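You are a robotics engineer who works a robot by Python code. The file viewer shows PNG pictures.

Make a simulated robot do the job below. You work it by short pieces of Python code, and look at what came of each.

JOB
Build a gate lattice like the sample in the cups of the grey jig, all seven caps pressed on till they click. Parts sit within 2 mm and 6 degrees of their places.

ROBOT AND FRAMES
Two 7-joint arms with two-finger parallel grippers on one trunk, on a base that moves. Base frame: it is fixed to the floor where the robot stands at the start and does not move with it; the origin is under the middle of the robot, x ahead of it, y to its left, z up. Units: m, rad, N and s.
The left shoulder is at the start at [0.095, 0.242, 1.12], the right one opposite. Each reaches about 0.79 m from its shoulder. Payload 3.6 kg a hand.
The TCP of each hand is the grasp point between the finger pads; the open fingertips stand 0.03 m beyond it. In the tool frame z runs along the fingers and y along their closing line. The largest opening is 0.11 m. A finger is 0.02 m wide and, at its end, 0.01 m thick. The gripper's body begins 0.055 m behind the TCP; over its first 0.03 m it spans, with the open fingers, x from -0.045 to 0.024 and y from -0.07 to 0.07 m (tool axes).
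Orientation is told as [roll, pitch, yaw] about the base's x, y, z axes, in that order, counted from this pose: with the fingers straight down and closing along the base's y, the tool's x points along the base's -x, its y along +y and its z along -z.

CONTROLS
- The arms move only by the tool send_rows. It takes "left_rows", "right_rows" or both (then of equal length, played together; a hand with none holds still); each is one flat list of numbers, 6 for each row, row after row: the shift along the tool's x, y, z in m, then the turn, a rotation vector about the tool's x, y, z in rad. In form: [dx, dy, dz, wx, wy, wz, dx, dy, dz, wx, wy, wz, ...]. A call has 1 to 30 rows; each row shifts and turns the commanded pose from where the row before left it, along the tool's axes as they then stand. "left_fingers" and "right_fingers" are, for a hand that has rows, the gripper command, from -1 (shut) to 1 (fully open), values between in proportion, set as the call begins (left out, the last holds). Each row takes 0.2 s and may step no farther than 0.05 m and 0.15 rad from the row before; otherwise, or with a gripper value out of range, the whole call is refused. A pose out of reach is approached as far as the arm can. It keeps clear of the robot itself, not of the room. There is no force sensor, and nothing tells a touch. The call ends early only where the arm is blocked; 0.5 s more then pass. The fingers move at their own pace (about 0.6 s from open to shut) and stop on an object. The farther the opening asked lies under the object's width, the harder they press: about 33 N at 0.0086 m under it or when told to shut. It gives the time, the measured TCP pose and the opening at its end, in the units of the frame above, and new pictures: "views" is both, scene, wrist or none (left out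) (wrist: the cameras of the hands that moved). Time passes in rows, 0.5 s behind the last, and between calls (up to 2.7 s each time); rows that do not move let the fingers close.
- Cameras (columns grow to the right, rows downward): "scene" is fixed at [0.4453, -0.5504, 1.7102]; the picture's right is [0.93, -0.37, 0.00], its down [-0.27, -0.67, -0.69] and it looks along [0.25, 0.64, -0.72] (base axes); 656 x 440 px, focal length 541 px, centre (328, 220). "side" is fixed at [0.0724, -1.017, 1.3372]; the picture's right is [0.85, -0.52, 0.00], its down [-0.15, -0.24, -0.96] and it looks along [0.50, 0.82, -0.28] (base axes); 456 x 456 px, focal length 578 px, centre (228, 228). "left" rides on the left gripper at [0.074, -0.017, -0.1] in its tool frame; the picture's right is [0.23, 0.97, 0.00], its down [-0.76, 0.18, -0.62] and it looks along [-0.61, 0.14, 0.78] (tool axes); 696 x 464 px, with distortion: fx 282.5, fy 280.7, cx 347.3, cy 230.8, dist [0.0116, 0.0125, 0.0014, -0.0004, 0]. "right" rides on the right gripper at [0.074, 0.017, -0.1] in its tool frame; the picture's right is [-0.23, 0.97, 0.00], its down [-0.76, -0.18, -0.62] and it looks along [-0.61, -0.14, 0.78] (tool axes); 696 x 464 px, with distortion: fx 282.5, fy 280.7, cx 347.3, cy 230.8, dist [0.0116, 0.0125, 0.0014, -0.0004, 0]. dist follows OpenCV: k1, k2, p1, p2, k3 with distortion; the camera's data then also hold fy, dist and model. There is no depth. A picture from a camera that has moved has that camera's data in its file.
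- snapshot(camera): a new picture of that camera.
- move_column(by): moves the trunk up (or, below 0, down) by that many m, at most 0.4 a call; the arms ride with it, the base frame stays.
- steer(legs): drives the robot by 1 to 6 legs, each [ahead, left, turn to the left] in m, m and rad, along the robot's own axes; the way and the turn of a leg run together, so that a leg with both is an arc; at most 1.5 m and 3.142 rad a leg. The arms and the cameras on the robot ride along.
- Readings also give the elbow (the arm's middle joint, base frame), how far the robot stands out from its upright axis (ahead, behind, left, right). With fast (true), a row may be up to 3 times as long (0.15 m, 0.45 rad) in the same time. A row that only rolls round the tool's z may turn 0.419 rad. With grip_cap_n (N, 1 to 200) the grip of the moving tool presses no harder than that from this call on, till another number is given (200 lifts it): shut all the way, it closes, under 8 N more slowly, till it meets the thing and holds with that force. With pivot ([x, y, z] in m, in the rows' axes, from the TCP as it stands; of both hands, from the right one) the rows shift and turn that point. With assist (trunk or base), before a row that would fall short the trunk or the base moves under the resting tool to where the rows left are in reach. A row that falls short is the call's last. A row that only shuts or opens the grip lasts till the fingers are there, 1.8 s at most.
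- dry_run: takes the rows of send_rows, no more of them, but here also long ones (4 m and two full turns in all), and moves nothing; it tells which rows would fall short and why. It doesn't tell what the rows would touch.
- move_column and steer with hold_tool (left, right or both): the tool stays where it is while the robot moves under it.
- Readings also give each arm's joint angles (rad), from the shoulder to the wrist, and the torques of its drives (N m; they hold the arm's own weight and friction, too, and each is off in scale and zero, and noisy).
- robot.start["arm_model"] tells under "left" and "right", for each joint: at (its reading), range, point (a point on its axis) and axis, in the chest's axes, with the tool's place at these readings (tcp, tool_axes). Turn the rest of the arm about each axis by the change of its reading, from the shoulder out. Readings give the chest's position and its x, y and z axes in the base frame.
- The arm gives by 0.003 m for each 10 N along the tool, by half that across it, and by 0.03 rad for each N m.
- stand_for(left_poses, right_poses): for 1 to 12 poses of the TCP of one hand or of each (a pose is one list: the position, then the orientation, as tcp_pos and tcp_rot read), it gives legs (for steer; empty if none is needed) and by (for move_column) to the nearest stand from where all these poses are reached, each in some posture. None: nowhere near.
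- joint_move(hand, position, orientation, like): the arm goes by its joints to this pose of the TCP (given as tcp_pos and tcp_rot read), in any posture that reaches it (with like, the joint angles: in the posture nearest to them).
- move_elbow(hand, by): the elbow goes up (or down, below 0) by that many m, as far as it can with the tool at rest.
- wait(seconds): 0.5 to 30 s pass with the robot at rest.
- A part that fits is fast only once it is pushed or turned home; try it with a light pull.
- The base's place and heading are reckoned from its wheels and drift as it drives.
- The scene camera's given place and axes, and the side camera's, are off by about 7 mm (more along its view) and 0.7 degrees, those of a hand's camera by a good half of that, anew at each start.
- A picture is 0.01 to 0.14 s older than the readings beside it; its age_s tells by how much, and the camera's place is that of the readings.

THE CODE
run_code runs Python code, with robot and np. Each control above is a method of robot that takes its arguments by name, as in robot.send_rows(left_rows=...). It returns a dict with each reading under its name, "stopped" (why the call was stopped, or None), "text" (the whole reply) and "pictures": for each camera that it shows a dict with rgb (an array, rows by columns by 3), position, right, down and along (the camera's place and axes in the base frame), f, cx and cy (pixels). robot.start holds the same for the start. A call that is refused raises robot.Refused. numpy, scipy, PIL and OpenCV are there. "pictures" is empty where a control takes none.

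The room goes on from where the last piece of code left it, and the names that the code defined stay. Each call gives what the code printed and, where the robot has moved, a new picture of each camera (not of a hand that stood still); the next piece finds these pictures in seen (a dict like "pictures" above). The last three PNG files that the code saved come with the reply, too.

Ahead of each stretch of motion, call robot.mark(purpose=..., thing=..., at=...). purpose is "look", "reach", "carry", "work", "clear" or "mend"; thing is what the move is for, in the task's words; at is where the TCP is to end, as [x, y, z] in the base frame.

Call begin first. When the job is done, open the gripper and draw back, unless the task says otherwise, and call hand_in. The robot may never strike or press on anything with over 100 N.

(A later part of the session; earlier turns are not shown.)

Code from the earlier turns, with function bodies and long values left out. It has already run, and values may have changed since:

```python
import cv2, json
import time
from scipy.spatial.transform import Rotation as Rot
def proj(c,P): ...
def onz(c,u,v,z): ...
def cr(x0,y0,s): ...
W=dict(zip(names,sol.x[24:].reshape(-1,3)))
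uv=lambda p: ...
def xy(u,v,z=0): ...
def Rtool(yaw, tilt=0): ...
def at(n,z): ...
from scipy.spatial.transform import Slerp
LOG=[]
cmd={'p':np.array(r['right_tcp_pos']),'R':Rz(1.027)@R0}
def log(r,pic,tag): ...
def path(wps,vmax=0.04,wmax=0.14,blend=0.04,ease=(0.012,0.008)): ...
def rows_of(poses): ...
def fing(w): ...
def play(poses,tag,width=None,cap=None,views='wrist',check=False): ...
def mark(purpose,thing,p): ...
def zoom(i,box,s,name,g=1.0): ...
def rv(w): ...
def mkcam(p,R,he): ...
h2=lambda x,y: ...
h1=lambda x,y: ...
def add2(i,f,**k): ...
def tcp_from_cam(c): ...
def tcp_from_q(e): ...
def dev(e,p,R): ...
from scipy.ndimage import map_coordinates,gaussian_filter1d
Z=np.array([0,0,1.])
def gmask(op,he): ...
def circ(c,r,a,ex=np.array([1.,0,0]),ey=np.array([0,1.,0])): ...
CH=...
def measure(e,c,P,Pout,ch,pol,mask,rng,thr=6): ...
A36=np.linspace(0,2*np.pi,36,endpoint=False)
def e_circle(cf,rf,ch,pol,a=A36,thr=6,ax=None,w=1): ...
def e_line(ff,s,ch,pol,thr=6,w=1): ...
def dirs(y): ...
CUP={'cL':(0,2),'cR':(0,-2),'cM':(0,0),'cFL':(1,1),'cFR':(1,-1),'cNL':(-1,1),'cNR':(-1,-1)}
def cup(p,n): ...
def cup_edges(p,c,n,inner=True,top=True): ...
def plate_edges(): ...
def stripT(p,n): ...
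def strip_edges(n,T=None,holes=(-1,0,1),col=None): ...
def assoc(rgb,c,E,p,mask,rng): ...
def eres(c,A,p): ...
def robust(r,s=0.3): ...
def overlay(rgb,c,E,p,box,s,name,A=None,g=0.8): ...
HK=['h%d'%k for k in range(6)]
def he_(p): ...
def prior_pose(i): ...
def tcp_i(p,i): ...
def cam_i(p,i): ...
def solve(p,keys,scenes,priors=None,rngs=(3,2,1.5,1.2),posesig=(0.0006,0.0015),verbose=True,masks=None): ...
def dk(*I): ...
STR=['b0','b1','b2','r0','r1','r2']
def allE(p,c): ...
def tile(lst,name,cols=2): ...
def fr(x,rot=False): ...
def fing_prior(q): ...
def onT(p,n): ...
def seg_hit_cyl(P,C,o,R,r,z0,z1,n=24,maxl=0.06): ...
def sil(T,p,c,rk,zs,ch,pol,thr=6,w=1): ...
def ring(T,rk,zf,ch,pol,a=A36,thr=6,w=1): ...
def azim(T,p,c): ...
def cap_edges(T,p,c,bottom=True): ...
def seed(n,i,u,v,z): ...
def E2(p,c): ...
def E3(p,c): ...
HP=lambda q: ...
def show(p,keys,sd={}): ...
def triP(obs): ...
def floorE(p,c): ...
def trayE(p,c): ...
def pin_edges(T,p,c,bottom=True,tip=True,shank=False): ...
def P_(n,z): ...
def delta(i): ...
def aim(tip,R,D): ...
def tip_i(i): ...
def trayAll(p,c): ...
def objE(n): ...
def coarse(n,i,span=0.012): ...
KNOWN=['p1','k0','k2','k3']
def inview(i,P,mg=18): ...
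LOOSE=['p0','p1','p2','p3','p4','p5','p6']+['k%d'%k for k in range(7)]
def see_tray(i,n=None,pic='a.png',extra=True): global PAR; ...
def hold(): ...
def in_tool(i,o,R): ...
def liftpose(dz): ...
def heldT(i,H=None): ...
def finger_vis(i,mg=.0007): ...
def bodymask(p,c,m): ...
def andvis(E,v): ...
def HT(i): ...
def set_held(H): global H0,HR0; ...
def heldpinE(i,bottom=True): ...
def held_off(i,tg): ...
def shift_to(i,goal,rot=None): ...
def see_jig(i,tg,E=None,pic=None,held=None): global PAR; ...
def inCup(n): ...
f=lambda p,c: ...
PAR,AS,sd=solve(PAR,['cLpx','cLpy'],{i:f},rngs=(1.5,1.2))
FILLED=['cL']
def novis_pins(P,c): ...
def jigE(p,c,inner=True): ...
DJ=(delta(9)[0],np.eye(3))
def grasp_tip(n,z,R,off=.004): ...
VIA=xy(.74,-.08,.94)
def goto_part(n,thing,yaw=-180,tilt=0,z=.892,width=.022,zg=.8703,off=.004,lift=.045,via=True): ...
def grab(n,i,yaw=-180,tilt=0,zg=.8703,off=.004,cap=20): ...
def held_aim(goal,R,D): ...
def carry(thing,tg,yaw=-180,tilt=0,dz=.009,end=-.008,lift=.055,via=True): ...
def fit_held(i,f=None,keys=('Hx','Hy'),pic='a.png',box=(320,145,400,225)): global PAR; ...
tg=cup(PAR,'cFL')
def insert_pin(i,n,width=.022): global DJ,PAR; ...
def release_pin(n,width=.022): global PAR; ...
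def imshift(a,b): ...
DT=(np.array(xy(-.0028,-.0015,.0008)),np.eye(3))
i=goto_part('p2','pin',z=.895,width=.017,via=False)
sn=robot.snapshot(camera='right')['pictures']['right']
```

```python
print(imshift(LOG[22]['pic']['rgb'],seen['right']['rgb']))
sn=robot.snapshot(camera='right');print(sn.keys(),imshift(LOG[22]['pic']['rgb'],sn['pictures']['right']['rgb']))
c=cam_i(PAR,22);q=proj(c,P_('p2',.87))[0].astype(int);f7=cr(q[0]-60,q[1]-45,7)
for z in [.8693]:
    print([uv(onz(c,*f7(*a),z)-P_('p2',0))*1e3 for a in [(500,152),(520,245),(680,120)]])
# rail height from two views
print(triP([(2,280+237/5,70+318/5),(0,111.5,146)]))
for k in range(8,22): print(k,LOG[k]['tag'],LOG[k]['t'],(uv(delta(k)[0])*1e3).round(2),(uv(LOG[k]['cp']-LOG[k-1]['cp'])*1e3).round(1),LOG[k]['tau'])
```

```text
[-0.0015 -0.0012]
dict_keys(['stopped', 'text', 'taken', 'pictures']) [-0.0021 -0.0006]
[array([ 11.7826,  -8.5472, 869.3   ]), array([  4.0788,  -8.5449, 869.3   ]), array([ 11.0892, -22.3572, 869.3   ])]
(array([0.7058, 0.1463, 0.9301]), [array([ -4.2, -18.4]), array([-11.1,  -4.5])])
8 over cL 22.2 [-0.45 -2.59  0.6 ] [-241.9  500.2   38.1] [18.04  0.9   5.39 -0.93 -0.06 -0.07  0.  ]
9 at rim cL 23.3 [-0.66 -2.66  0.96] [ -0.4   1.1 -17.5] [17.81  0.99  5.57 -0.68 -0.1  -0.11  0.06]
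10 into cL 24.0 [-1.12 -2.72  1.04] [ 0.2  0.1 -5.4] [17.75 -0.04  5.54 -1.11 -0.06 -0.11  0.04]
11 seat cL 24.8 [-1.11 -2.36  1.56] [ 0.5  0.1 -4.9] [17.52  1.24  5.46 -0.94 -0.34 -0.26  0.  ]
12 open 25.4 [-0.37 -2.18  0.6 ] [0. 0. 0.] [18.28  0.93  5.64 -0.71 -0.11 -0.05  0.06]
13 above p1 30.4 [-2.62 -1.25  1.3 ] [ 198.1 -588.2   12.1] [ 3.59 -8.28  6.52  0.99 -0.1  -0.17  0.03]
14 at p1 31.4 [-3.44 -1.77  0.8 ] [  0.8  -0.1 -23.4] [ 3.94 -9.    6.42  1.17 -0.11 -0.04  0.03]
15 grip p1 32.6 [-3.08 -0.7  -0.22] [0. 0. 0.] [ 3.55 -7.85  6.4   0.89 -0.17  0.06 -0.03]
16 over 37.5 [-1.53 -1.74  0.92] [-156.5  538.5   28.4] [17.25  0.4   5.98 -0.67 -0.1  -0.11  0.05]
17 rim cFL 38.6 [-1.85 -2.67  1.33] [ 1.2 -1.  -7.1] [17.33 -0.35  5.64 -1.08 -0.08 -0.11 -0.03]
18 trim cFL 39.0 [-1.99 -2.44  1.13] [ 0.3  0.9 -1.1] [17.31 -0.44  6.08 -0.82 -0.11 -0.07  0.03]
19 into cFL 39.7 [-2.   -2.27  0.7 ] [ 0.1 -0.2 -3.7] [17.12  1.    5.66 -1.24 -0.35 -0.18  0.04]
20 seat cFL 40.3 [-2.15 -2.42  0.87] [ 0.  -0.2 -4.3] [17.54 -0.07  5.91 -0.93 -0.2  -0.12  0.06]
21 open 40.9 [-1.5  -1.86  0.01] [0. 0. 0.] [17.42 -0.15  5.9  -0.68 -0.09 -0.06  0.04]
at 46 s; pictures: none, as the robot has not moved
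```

```python
j=play(path([aim(grasp_tip('p2',.886,Rtool(-180),.0055),Rtool(-180),(delta(22)[0],np.eye(3))),aim(grasp_tip('p2',.8715,Rtool(-180),.0055),Rtool(-180),(delta(22)[0],np.eye(3)))],blend=.004,ease=(.005,.004)),'at p2')
def close_on(n,j,cap=20):
    see_tray(j,n,None,False)
    H=in_tool(j,P_(n,PAR['tz']),np.eye(3));print('  in tool',H[0]*1e3)
    if abs(H[0][1])>.0015: raise Exception('off centre')
    H[0][1]=0.0;set_held(H)
    k=play(hold(),'grip '+n,width=0,cap=cap)
    LOOSE.remove(n);KNOWN.remove(n)
    return k
close_on('p2',j)
tg=cup(PAR,'cNL');i=carry('pin',tg,via=False)
see_jig(i,tg);fit_held(i);print(held_off(i,tg))
```

```text
23 at p2 n 4 t 47.0 tip [ 0.6909 -0.2847  0.871 ] err mm [-2.1 -1.7  0.2] mrad [-3.  2. -1.] op 0.0169 q [ 2.1   2.27 -1.8   2.28 -2.45  2.12  0.02] elb [ 0.46 -0.46  1.06]
 pic 23 n 512 mad 0.23 d [-0.14 -0.86 -0.82  0.59 -1.04 -0.04]
   p2 score 17 at [ 0.6944 -0.2876] moved [ 0.89 -1.  ] n 18
  tip - part [-7.13  0.15 11.23] delta [-3.65 -2.83 -0.11] [-2.5  0.8 -0.6]
  in tool [ 7.1399  0.1196 41.2261]
24 grip p2 n 1 t 47.7 tip [ 0.6909 -0.2847  0.871 ] err mm [-1.6 -1.8 -0.1] mrad [-3.  4. -1.] op 0.0065 q [ 2.1   2.27 -1.8   2.28 -2.44  2.12  0.02] elb [ 0.46 -0.46  1.06]
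25 over n 22 t 52.5 tip [0.6057 0.2676 0.8983] err mm [-2.8  0.5  0.7] mrad [-3.  2. -1.] op 0.0066 q [ 1.99  0.3  -1.84  1.58 -1.86  1.63  1.47] elb [ 0.68 -0.01  1.17]
 pic 25 n 238 mad 0.26 d [ 1.46 -0.68 -0.14  0.92  1.11  0.52]
  held-target [-0.27  1.55  8.42] [ 1.79 -1.35] delta [-2.23 -0.87  0.57] [-1.1  2.6 -0.5]
 pic 25 n 42 mad 0.25 d [ 1.46 -0.68 -0.14  0.92  1.11  0.52]
  held shift [-1.34  0.01  0.  ]
Hx 5.80(0.07), Hy 0.01(0.08)
(array([-1.6054,  1.5453,  8.4235]), array([ 1.7919, -1.3451]))
at 53 s; pictures: scene, right, side, a.png
```

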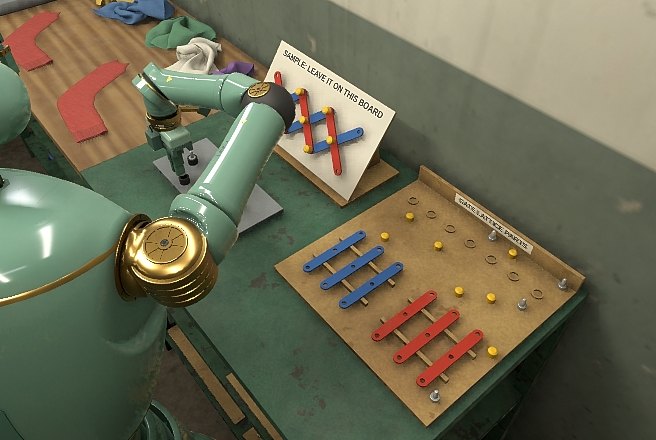

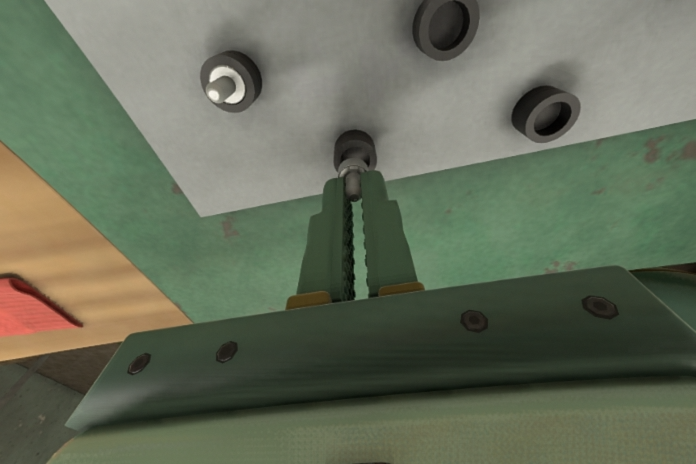

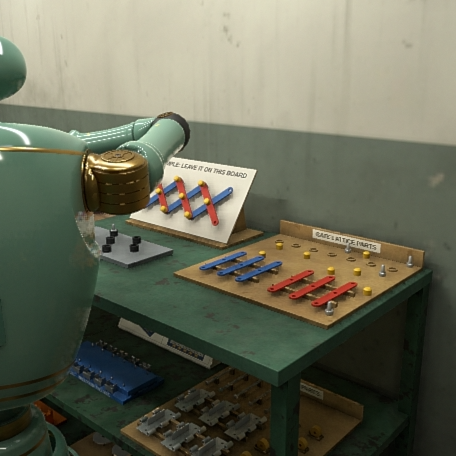

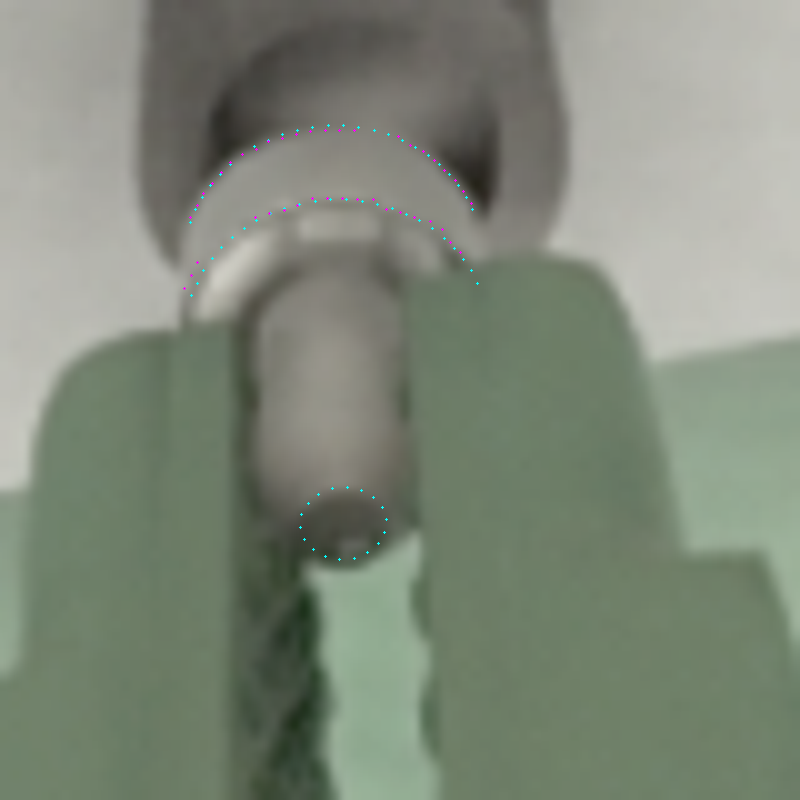

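```python
PAR['pL']=.0260
i=25
_,AS,_=solve(PAR,dk(i),{i:jigE},rngs=(1.2,))
c=cam_i(PAR,i)
for a in AS[i]:
    r=eres(c,[a],PAR);print(len(r),'%.2f %.2f'%(r.mean(),r.std()),a[2].mean(0).round(0),end=' | ')
overlay(LOG[i]['pic']['rgb'],c,jigE(PAR,c),PAR,(150,0,600,230),3.4,'a.png',AS[i]);
```

```text
pic 25 n 237 mad 0.26 d [ 1.46 -0.69 -0.14  0.96  1.11  0.52]
10 -0.46 0.12 [217.  92.] | 16 -0.03 0.12 [251.  68.] | 13 -0.38 0.12 [467.  39.] | 11 -0.32 0.11 [416.  30.] | 30 -0.20 0.08 [448.  31.] | 5 -0.19 0.14 [352. 168.] | 16 0.01 0.16 [354. 135.] | 22 -0.09 0.31 [355. 157.] | 16 -0.25 0.12 [565. 126.] | 16 -0.03 0.13 [523. 103.] | 36 -0.06 0.08 [552. 119.] | 30 0.21 0.08 [440. 170.] | 16 0.11 0.05 [135. 125.] |
at 53 s; pictures: a.png
```

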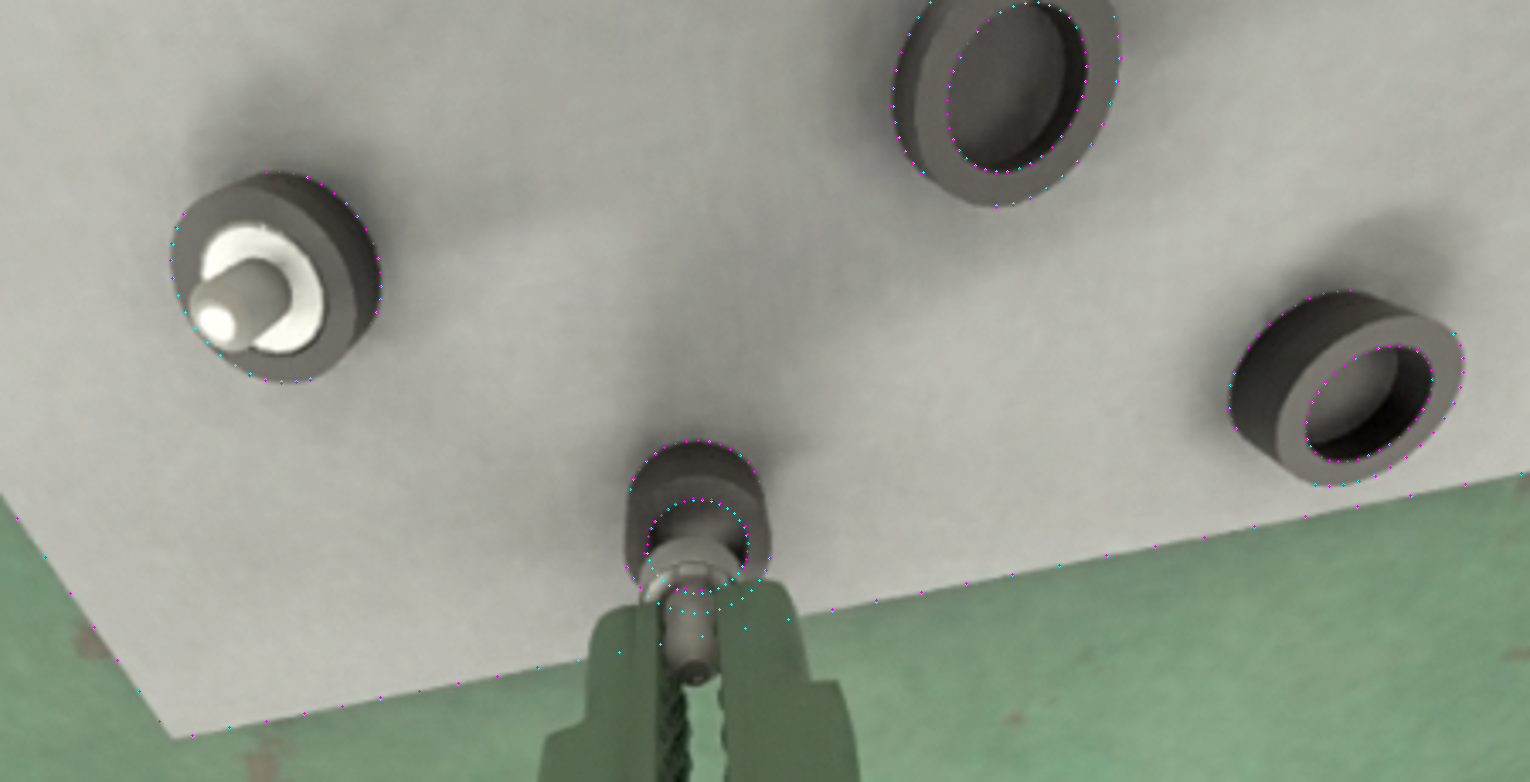

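```python
_measure=measure
GAM=1.0
def measure(e,c,P,Pout,ch,pol,mask,rng,thr=6):
    ok=((P-c['position'])@c['along']>0.03)
    a=proj(c,P);t=proj(c,Pout[0])-a;o=proj(c,Pout[1])-a
    n=np.stack([t[:,1],-t[:,0]],1);n/=np.linalg.norm(n,axis=1)[:,None]+1e-12;n*=np.sign((n*o).sum(1))[:,None]
    H,Wd=e.shape[:2]
    ok&=(a[:,0]>4)&(a[:,0]<Wd-4)&(a[:,1]>4)&(a[:,1]<H-4)
    i=np.where(ok)[0]
    if mask is not None: i=i[mask[a[i,1].astype(int),a[i,0].astype(int)]==0]
    if len(i)==0: return i,np.zeros((0,2)),np.zeros((0,2)),np.zeros(0)
    a,n=a[i],n[i];s=np.arange(-rng-1,rng+1.01,0.125)
    x0,y0=np.maximum(a.min(0).astype(int)-12,0);x1,y1=a.max(0).astype(int)+13
    sub=e[y0:y1,x0:x1].astype(float);w=np.array(CH[ch] if isinstance(ch,str) else ch)
    q=a[:,None,:]+s[None,:,None]*n[:,None,:]-0.5-[x0,y0]
    def grad(img):
        g=-gaussian_filter1d(map_coordinates(img,[q[...,1],q[...,0]],order=3,mode='nearest'),4,axis=1,order=1,mode='nearest')*8
        return np.abs(g) if pol==0 else g*pol
    gs=grad(sub@w);g=grad(((sub/255)**GAM*255)@w)
    pk=np.zeros_like(g,bool);pk[:,1:-1]=(g[:,1:-1]>=g[:,:-2])&(g[:,1:-1]>g[:,2:])&(np.abs(s[1:-1])<=rng)
    sc=np.where(pk,gs*np.exp(-0.5*(s/rng)**2),-1);k=sc.argmax(1).clip(1,len(s)-2);j=np.arange(len(i))
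    g0,g1,g2=g[j,k-1],g[j,k],g[j,k+1];off=s[k]+0.125*0.5*(g0-g2)/(g0-2*g1+g2-1e-9)
    good=(sc[j,k]>0)&(gs[j,k]>thr)
    return i[good],(a+off[:,None]*n)[good],n[good],g1[good]
def jigF(filled): 
    def f(p,c):
        def v(P,c):
            ok=np.ones(len(P),bool)
            for n in filled: ok&=~seg_hit_cyl(P,c['position'],cup(PAR,n),np.eye(3),.005,0.0005,.0185)
            return ok
        return andvis(sum([cup_edges(p,c,n,n not in filled) for n in CUP],[])+plate_edges(),v)
    return f
SC={0:jigF([]),1:jigF([]),8:jigF([]),16:jigF(['cL']),25:jigF(['cL','cFL'])}
kk=['jb','cro','cri','ch','jw','jl']
RES={}
for GAM in [1.0,1.6,2.2]:
    q,AS,sd=solve(PAR,kk+dk(*SC),SC,rngs=(1.2,));show(q,kk,sd);RES[GAM]=q
```

```text
pic 0 n 579 mad 0.13 d [-0.12 -0.21 -0.33  0.07  0.24  0.24]
 pic 1 n 400 mad 0.10 d [-0.54 -0.   -0.2   0.23  0.08 -0.28]
 pic 8 n 358 mad 0.11 d [ 1.12  0.19 -0.25 -0.77  0.14  0.22]
 pic 16 n 391 mad 0.11 d [ 1.7  -1.45  0.49  0.82  0.06 -0.12]
 pic 25 n 237 mad 0.13 d [ 1.46 -0.63 -0.13  0.22  0.46  0.6 ]
jb 49.47(0.03), cro 11.87(0.02), cri 8.14(0.02), ch 15.82(0.07), jw 74.63(0.05), jl 164.32(0.11)
 pic 0 n 566 mad 0.10 d [-0.14 -0.25 -0.38  0.14  0.13  0.29]
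 pic 1 n 400 mad 0.09 d [-0.54  0.   -0.21  0.15  0.12 -0.34]
 pic 8 n 358 mad 0.09 d [ 1.17  0.19 -0.25 -0.63  0.33  0.04]
 pic 16 n 391 mad 0.09 d [ 1.72 -1.46  0.46  0.86  0.04 -0.17]
 pic 25 n 237 mad 0.10 d [ 1.44 -0.62 -0.2   0.07  0.05  0.66]
jb 49.46(0.03), cro 11.90(0.02), cri 8.21(0.02), ch 15.98(0.07), jw 74.57(0.05), jl 164.33(0.11)
 pic 0 n 554 mad 0.09 d [-0.16 -0.27 -0.38  0.2   0.03  0.32]
 pic 1 n 400 mad 0.09 d [-0.54  0.   -0.21  0.1   0.11 -0.33]
 pic 8 n 353 mad 0.09 d [ 1.18  0.19 -0.26 -0.6   0.48  0.07]
 pic 16 n 391 mad 0.10 d [ 1.74 -1.46  0.45  0.86  0.02 -0.24]
 pic 25 n 237 mad 0.10 d [ 1.43 -0.61 -0.23 -0.06 -0.22  0.69]
jb 49.47(0.03), cro 11.94(0.02), cri 8.26(0.02), ch 16.09(0.07), jw 74.53(0.05), jl 164.31(0.11)
at 53 s; pictures: none, as the robot has not moved
```

```python
GAM=2.2;PAR=RES[2.2]
SC={0:lambda p,c:jigF([])(p,c)+trayAll(p,c),1:lambda p,c:jigF([])(p,c)+trayAll(p,c),2:trayAll,3:trayAll,8:jigF([]),13:trayAll,16:jigF(['cL']),22:trayAll,25:jigF(['cL','cFL'])}
kk=['jx','jy','jz','jyaw','ja','jb','cro','cri','ch','jw','jl','sz','pitch','hr','sw','tx','ty','tz2','ta']
t0=time.time()
PAR,AS,sd=solve(PAR,kk+[n+k for n in STR for k in 'xya']+HK+dk(*SC),SC,priors=lambda q:HP(q)+[(q['pitch']-.07)/2e-5,(q['ja']-.0495)/2e-5,(q['jb']-.0495)/2e-5],rngs=(1.2,),posesig=(.0008,.0015));show(PAR,kk+HK,sd);print(time.time()-t0)
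```

```text
pic 0 n 923 mad 0.10 d [-0.66 -0.19 -0.37  1.38  1.37  0.61]
 pic 1 n 723 mad 0.10 d [-1.39  0.41 -0.12 -0.23  0.09 -0.48]
 pic 2 n 434 mad 0.11 d [ 0.28  0.55 -0.18  1.15 -0.24 -1.39]
 pic 3 n 527 mad 0.12 d [0.21 0.17 0.5  1.47 0.85 0.33]
 pic 8 n 358 mad 0.09 d [ 0.11  0.67 -0.3  -0.73  0.94 -0.1 ]
 pic 13 n 273 mad 0.11 d [ 0.22 -0.21  0.24  0.32  0.17  0.04]
 pic 16 n 389 mad 0.09 d [ 0.73 -0.95  0.41  0.73  0.41 -0.39]
 pic 22 n 572 mad 0.12 d [ 0.11 -0.22  0.12  0.01 -1.27  0.77]
 pic 25 n 236 mad 0.10 d [ 0.39 -0.22 -0.29 -0.19  0.13  0.6 ]
jx 566.32(0.33), jy 400.69(0.30), jz 879.14(0.37), jyaw 293.27(0.99), ja 49.50(0.02), jb 49.50(0.02), cro 11.95(0.02), cri 8.27(0.02), ch 16.10(0.07), jw 74.56(0.06), jl 164.43(0.10), sz 872.93(0.38), pitch 70.00(0.02), hr 4.36(0.02), sw 9.98(0.02), tx 614.53(0.31), ty 121.62(0.30), tz2 858.39(0.40), ta 291.57(1.03), h0 -0.83(0.14), h1 -4.99(0.13), h2 6.55(0.19), h3 -6.19(0.68), h4 -0.64(0.79), h5 -1.01(0.81)
35.27442646026611
at 53 s; pictures: none, as the robot has not moved
```

```python
def pinS(n): 
    def f(p,c):
        T=onT(p,n);o,R=T(p)
        return pin_edges(T,p,c)+andvis(sil(T,p,c,'psr',np.linspace(.009,.015,7),'b',-1,thr=8,w=.6),lambda P,c:np.linalg.norm(np.array([onz(c,*q,PAR['tz']+.008) for q in proj(c,P)])[:,:2]-o[:2],axis=1)<.0068)
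    return f
PAR,_,_=solve(PAR,dk(5),{5:lambda p,c:trayAll(p,c)},rngs=(1.5,1.2))
caps_=lambda p,c,L:sum([cap_edges(onT(p,k),p,c) for k in L],[])
SC={2:lambda p,c:pin_edges(onT(p,'p1'),p,c)+pin_edges(onT(p,'pa'),p,c)+caps_(p,c,['k0','k2']),
    3:lambda p,c:pinS('p1')(p,c)+caps_(p,c,['k0','k1','k2','k3']),
    5:lambda p,c:trayAll(p,c)+pinS('p1')(p,c)+pinS('p0')(p,c)+caps_(p,c,['k1','k2','k3']),
    13:lambda p,c:pinS('p1')(p,c)+caps_(p,c,['k0','k1','k2','k3','k4'])}
PAR['psr']=.004
k2=['tz','phr','phh','psr','pL','ptr','kr','kh']
PAR,AS,sd=solve(PAR,k2+[n+k for n in ['p0','p1','pa','k0','k1','k2','k3','k4'] for k in 'xy']+dk(5),SC,rngs=(2,1.2));show(PAR,k2,sd)
print(PAR['tz']+PAR['phh'],PAR['tz']+PAR['pL'],PAR['tz']+PAR['kh'])
PAR,AS,sd=solve(PAR,['cd'],{1:floorE},rngs=(1.5,1.2));show(PAR,['cd'],sd)
SC={25:lambda p,c:pin_edges(inCup('cL'),p,c,bottom=False),16:lambda p,c:pin_edges(inCup('cL'),p,c,bottom=False)}
q,AS,sd=solve(PAR,['cLpx','cLpy','cLpz'],SC,rngs=(1.5,1.2));show(q,['cLpx','cLpy','cLpz'],sd)
```

```text
pic 5 n 176 mad 0.09 d [ 0.34 -0.1  -0.57  0.49  0.05 -0.06]
 pic 2 n 193 mad 0.33 d [ 0.28  0.55 -0.18  1.15 -0.24 -1.39]
 pic 3 n 195 mad 0.17 d [0.21 0.17 0.5  1.47 0.85 0.33]
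 pic 5 n 426 mad 0.13 d [ 0.34 -0.08 -0.58  0.44  0.16  0.1 ]
 pic 13 n 270 mad 0.13 d [ 0.22 -0.21  0.24  0.32  0.17  0.04]
tz 860.25(0.16), phr 7.52(0.03), phh 6.95(0.19), psr 4.09(0.07), pL 24.44(0.21), ptr 1.80(0.05), kr 8.33(0.01), kh 10.60(0.15)
0.8671973343526727 0.8846914575598086 0.8708512132639662
 pic 1 n 48 mad 0.12 d [-1.39  0.41 -0.12 -0.23  0.09 -0.48]
cd 8.85(0.12)
 pic 25 n 39 mad 0.22 d [ 0.39 -0.22 -0.29 -0.19  0.13  0.6 ]
 pic 16 n 12 mad 0.13 d [ 0.73 -0.95  0.41  0.73  0.41 -0.39]
cLpx 0.08(0.09), cLpy 0.08(0.11), cLpz -0.04(0.28)
at 53 s; pictures: none, as the robot has not moved
```

```python
PAR.update(tz=.8592,phh=.008,pL=.0257,kh=.01165,kH=.0146,phr=.00755,psr=.004,ptr=.0019)
PAR,_,_=solve(PAR,dk(23),{23:trayAll},rngs=(1.5,1.2))
H=in_tool(23,P_('p2',PAR['tz']),np.eye(3));print(H[0]*1e3)
H[0][:2]=[PAR['Hx'],PAR['Hy']];set_held(H)
def heldpinE(i,bottom=True):
    def f(p,c):
        T=HT(i);a0,el=azim(T,p,c)
        E=[ring(T,'ptr',lambda p:p['pL'],'b',0,A36[::2],thr=6,w=.7)]
        if bottom: E.append(ring(T,'phb',lambda p:0,'lum',0,a0+np.linspace(-1.35,1.35,29),thr=3))
        E.append(ring(T,'pht',lambda p:p['phh'],'lum',0,a0+np.linspace(-1.2,1.2,25),thr=4,w=.5))
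        return andvis(E,finger_vis(i))
    return f
PAR['pht']=.0077
fit_held(25,pic='c.png');print(held_off(25,tg:=cup(PAR,'cNL')))
i=insert_pin(25,'cNL')
```

```text
pic 23 n 516 mad 0.14 d [ 0.06 -0.91 -1.11  0.73 -0.74  0.46]
[ 6.9711  0.0287 41.4356]
 pic 25 n 63 mad 0.31 d [ 0.39 -0.22 -0.29 -0.19  0.13  0.6 ]
  held shift [-0.29 -0.07  0.  ]
Hx 5.52(0.07), Hy -0.06(0.08)
(array([-1.8589,  1.586 ,  8.1648]), array([0.9481, 0.2208]))
26 rim cNL n 3 t 53.6 tip [0.6076 0.2661 0.892 ] err mm [-0.9 -0.5  0. ] mrad [-3.  4. -1.] op 0.0066 q [ 1.97  0.31 -1.85  1.59 -1.87  1.62  1.47] elb [ 0.68 -0.01  1.17]
 pic 26 n 228 mad 0.11 d [ 0.46 -0.87 -0.74  0.47 -0.19  0.83]
  held-target [ 0.92 -1.35  1.55] [1.39 0.29] delta [-2.17 -1.5   0.16] [-2.5  2.5 -1.2]
27 trim cNL n 1 t 54.2 tip [0.6067 0.2674 0.8915] err mm [-1.9 -2.2 -0.7] mrad [-3.  4. -1.] op 0.0066 q [ 1.97  0.31 -1.85  1.58 -1.87  1.62  1.47] elb [ 0.68 -0.01  1.17]
 pic 27 n 228 mad 0.10 d [ 0.12  0.22  0.44  0.77 -0.44  0.16]
  held-target [0.   0.27 0.73] [1.71 0.23] delta [-2.17 -1.23 -0.21] [-2.5  2.8 -0.9]
28 into cNL n 2 t 54.9 tip [0.6067 0.2671 0.888 ] err mm [-2.9 -0.9  0.5] mrad [-3.  2. -1.] op 0.0066 q [ 1.97  0.31 -1.85  1.59 -1.87  1.61  1.48] elb [ 0.69 -0.    1.17]
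 pic 28 n 216 mad 0.08 d [ 0.68  0.01 -0.01  0.34 -0.09  0.12]
  held-target [-0.46 -0.12 -2.05] [0.91 0.63] delta [-2.64 -1.34  0.54] [-2.9  2.  -1. ]
  slip 0.43747880967561686
29 seat cNL n 2 t 55.8 tip [0.6071 0.2673 0.8825] err mm [-1.7 -0.8 -0.8] mrad [-3.  4. -1.] op 0.0066 q [ 1.96  0.31 -1.85  1.58 -1.88  1.61  1.48] elb [ 0.68 -0.    1.16]
 pic 29 n 216 mad 0.09 d [ 0.19 -0.29  0.97  1.41 -0.56  0.46]
  held-target [-0.11  0.04 -7.33] [ 0.88 -0.01] delta [-2.75 -1.31  0.71] [-2.2  2.  -0.7]
30 open n 1 t 56.3 tip [0.6071 0.2673 0.8825] err mm [-1.4 -0.8 -0. ] mrad [-3.  4. -1.] op 0.0215 q [ 1.96  0.31 -1.85  1.58 -1.88  1.6   1.48] elb [ 0.68 -0.01  1.16]
 pic 30 n 218 mad 0.08 d [-0.13 -0.55 -0.16  0.47 -0.19 -0.45]
  held-target [-0.26 -0.   -8.29] [1.86 0.61] delta [-2.89 -1.34 -0.24] [-2.9  2.9 -1. ]
 pic 30 n 38 mad 0.48 d [-0.13 -0.55 -0.16  0.47 -0.19 -0.45]
cNLpx 0.19(0.10), cNLpy 0.04(0.08)
at 56 s; pictures: scene, right, side, c.png, a.png, b.png
```

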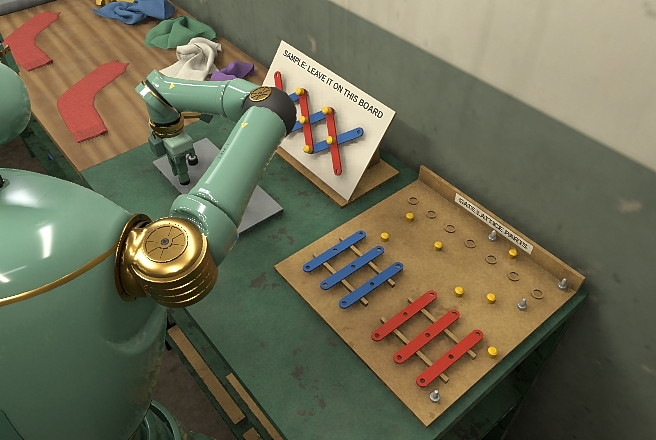

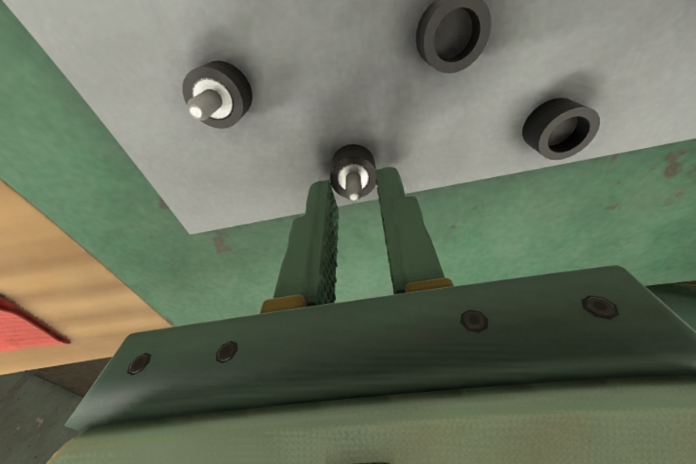

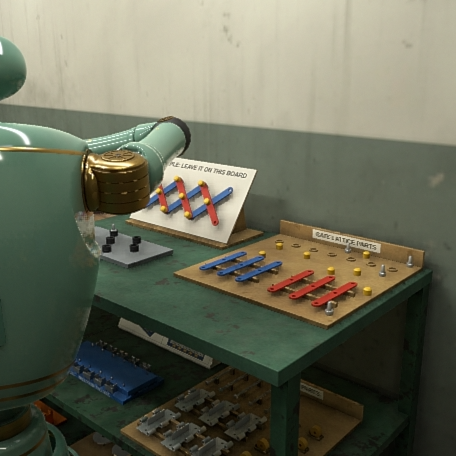

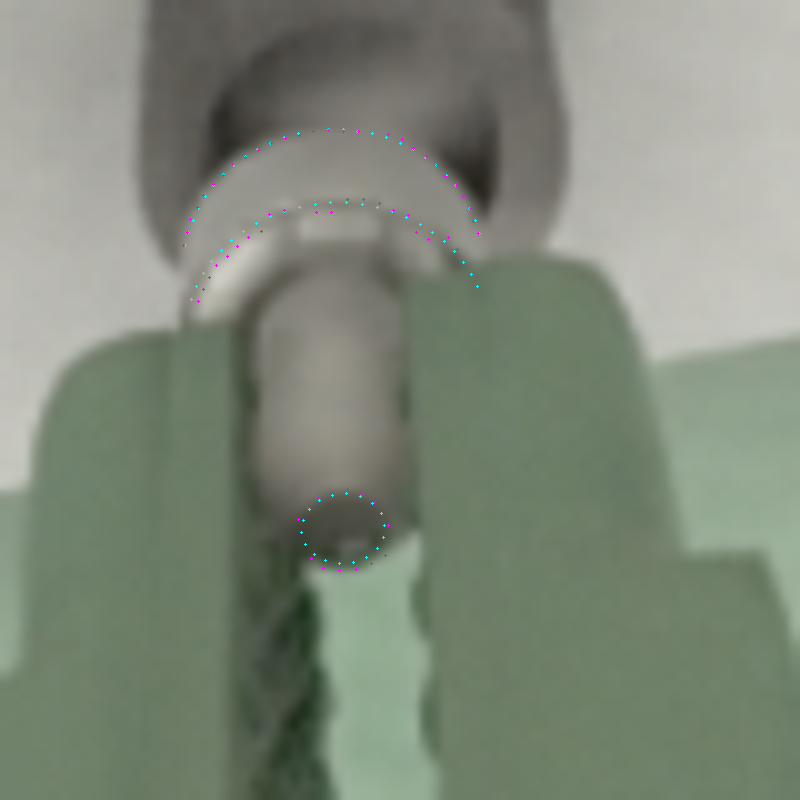

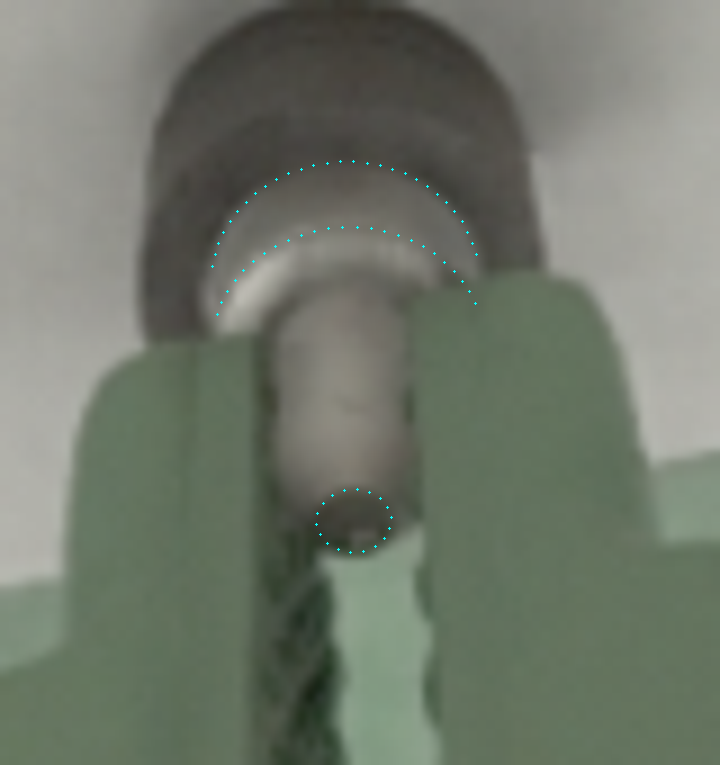

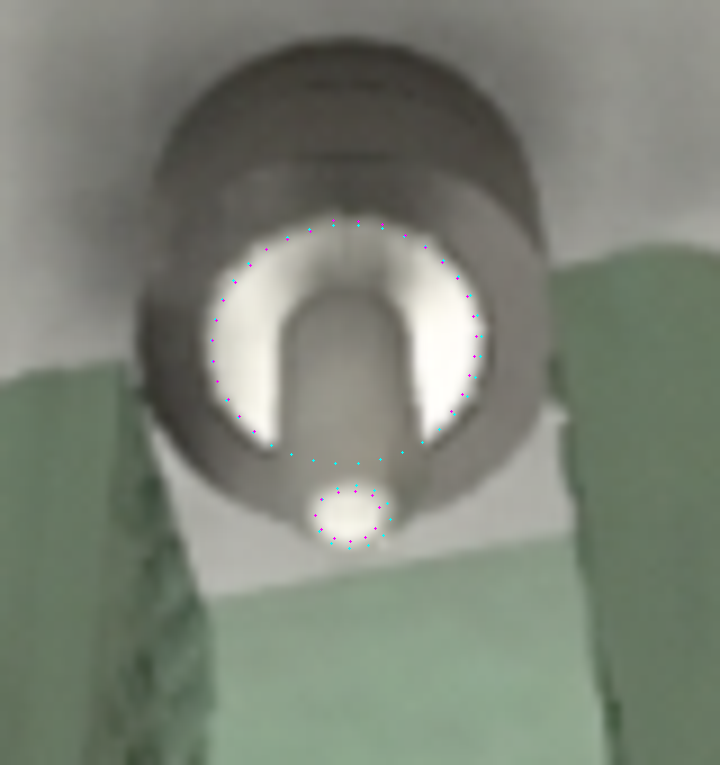

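```python
def path(wps,vmax=0.04,wmax=0.14,blend=0.04,ease=(0.012,0.008)):
    ps=[cmd['p']]+[w[0] for w in wps];Rs=[cmd['R']]+[w[1] for w in wps]
    k=vmax/wmax
    seg=[max(np.linalg.norm(ps[i+1]-ps[i]),k*Rot.from_matrix(Rs[i].T@Rs[i+1]).magnitude(),1e-6) for i in range(len(wps))]
    s=np.r_[0,np.cumsum(seg)];L=s[-1];ps=np.array(ps);sl=Slerp(s,Rot.from_matrix(np.array(Rs)))
    def pos(x):
        w=min(blend,x,L-x); xs=np.clip(x+np.linspace(-w,w,11),0,L)
        return np.array([np.interp(xs,s,ps[:,j]).mean() for j in range(3)])
    for n in range(1,200):
        st=np.array([min(vmax,ease[0]*(1+1.2*i),ease[1]*(0.15 if i==n-1 else 1+1.3*(n-2-i))) for i in range(n)])
        if st.sum()>=L: break
    xs=np.minimum(np.cumsum(st)*L/st.sum(),L)
    return [(pos(x),sl(x).as_matrix()) for x in xs]
DT=(xy(-.003,-.002,.0003),np.eye(3))
PAR['p3x'],PAR['p3y']=(W['p3'][:2]+[.0035,-.0055])
i=goto_part('p3','pin',z=.895,width=.017,via=False)
see_tray(i,'p3');print(uv(P_('r2',0)))
```

```text
Traceback (most recent call last):
  File "code42", line 17, in <module>
    i=goto_part('p3','pin',z=.895,width=.017,via=False)
  File "code31", line 16, in goto_part
    return play(path(w,blend=.025,ease=(.008,.005)),'above '+n,width=width,check=True)
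  File "code11", line 32, in play
    if 'every row' not in t: raise Exception(t)
                             ^^^^^^^^^^^^^^^^^^
Exception: right hand would fall short: row 12, 13, 14, 15, 16, 17, 18 (row 12: joint 4 at its end (1 is at the shoulder); short by 0.039 m and 0.0 rad; another posture of the arm reaches the last pose; with assist the robot looks for a place from which the rows are in reach)
at 56 s; pictures: scene, side
```

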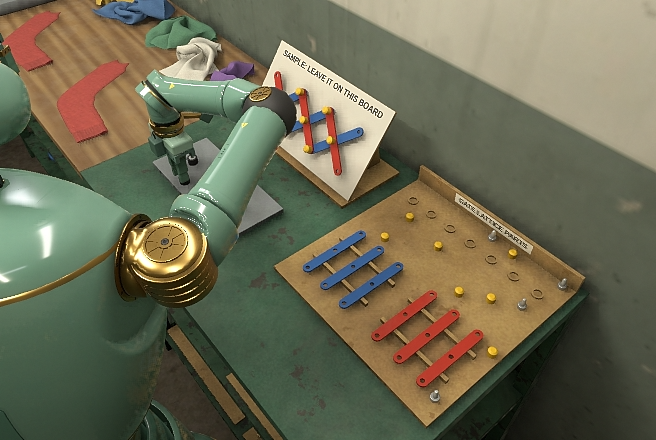

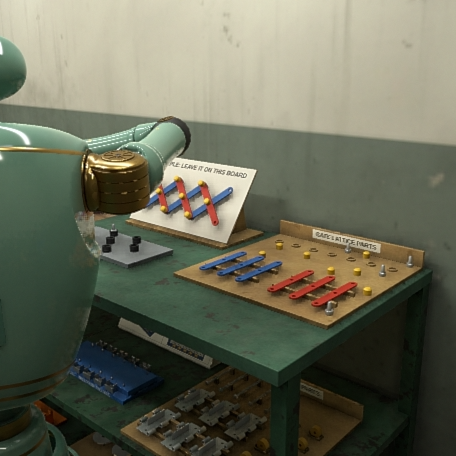

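```python
VIA=xy(.705,-.15,.935)
i=goto_part('p3','pin',z=.895,width=.017,via=True)
see_tray(i,'p3');print(uv(P_('r2',0)))
```

```text
31 above p3 n 26 t 61.8 tip [ 0.6605 -0.4596  0.8947] err mm [-1.5 -0.6  1.4] mrad [-4.  4. -1.] op 0.0165 q [ 1.95  2.53 -1.58  1.93 -2.4   2.11 -0.61] elb [ 0.37 -0.47  1.09]
 pic 31 n 323 mad 0.13 d [-1.18 -0.72  0.25  0.82 -0.45  0.42]
   p3 score 28 at [ 0.6629 -0.4606] moved [1.33 1.  ] n 39
  tip - part [-5.43 -0.53 36.6 ] delta [-3.1  -1.54  1.1 ] [-3.6  2.5 -0.3]
[ 0.7349 -0.4302  0.    ]
at 62 s; pictures: scene, right, side, a.png
```

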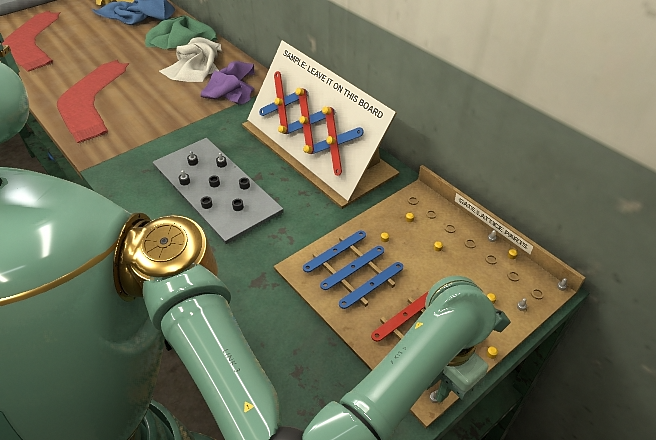

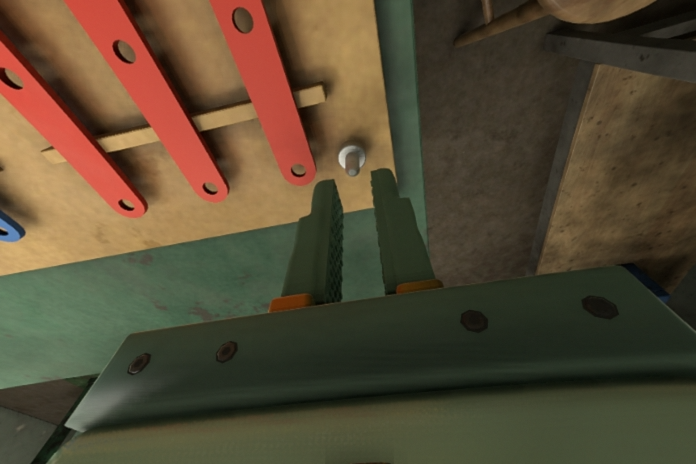

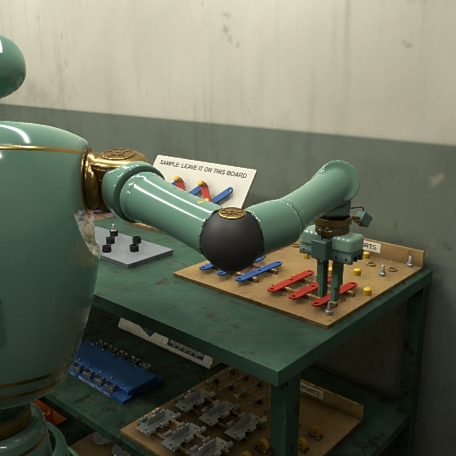

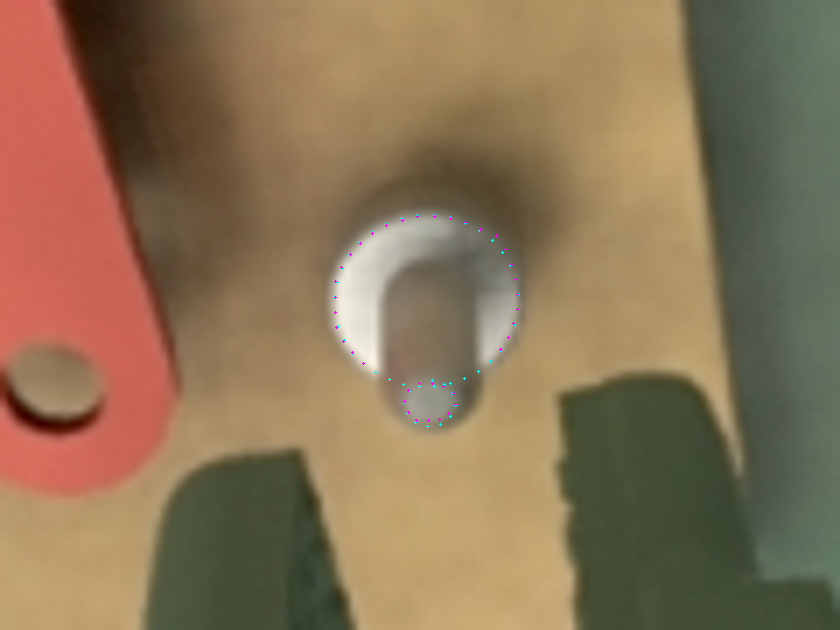

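```python
def down_to(n,i,yaw=-180,tilt=0,zg=.8705,off=.005,width=None,zm=.887):
    R=Rtool(yaw,tilt);D=(delta(i)[0],np.eye(3))
    return play(path([aim(grasp_tip(n,zm,R,off),R,D),aim(grasp_tip(n,zg,R,off),R,D)],blend=.004,ease=(.005,.004)),'at '+n,width=width,check=True)
def close_on(n,j,cap=20,refit=False):
    global PAR
    f=lambda p,c:trayAll(p,c)+sum([objE(k)(p,c) for k in KNOWN if k!=n and k in LOOSE],[])
    PAR,AS,sd=solve(PAR,dk(j),{j:f},rngs=(3,1.2))
    q,A2,sd=solve(PAR,[n+'x',n+'y'],{j:objE(n)},rngs=(2,1.2),verbose=False);mv=np.hypot(q[n+'x']-PAR[n+'x'],q[n+'y']-PAR[n+'y']);npt=sum(len(a[1]) for a in A2[j])
    H=in_tool(j,P_(n,PAR['tz']),np.eye(3));print('  in tool',H[0]*1e3,'refit moves %.2f'%(mv*1e3),npt,'delta',(uv(delta(j)[0])*1e3).round(2))
    if abs(H[0][1])>.0015 or npt<8 or mv>.002: raise Exception('off centre')
    H[0][1]=0.0;set_held(H)
    k=play(hold(),'grip '+n,width=0,cap=cap)
    LOOSE.remove(n);KNOWN.remove(n)
    return k
j=down_to('p3',31,width=.013,zg=.871)
close_on('p3',j)
DJ=(xy(-.0025,-.0013,.0002),np.eye(3))
tg=cup(PAR,'cM');i=carry('pin',tg)
see_jig(i,tg);fit_held(i);print(held_off(i,tg))
```

```text
32 at p3 n 5 t 62.9 tip [ 0.661  -0.4591  0.8699] err mm [-2.  -1.4  1.6] mrad [-4.  6.  1.] op 0.0126 q [ 1.99  2.54 -1.66  1.92 -2.41  2.05 -0.58] elb [ 0.37 -0.46  1.07]
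 pic 32 n 271 mad 0.12 d [ 0.11  0.2  -0.29  0.47 -1.2   0.05]
  in tool [ 4.9387 -0.0313 41.44  ] refit moves 0.33 17 delta [-2.99 -1.53  0.76]
33 grip p3 n 1 t 63.9 tip [ 0.661  -0.4591  0.8699] err mm [-2.1 -1.5  1.6] mrad [-4.  6.  1.] op 0.0069 q [ 1.99  2.54 -1.66  1.92 -2.41  2.05 -0.58] elb [ 0.37 -0.46  1.07]
34 over n 26 t 69.5 tip [0.6568 0.2175 0.8994] err mm [-1.5 -1.4  0.4] mrad [-1.  1. -0.] op 0.0069 q [ 1.95  0.52 -1.8   1.68 -1.95  1.69  1.35] elb [ 0.71 -0.07  1.16]
 pic 34 n 366 mad 0.09 d [ 0.01 -0.63 -0.68 -0.67 -0.84 -0.21]
  held-target [ 0.34 -0.86  9.09] [-3.36 -1.6 ] delta [-2.15 -2.14  0.29] [-1.6  0.7 -1. ]
 pic 34 n 64 mad 0.21 d [ 0.01 -0.63 -0.68 -0.67 -0.84 -0.21]
  held shift [ 0.1  -0.05  0.  ]
Hx 5.04(0.07), Hy -0.05(0.07)
(array([ 0.4389, -0.8118,  9.0888]), array([-3.3623, -1.5957]))
at 70 s; pictures: scene, right, side, a.png
```

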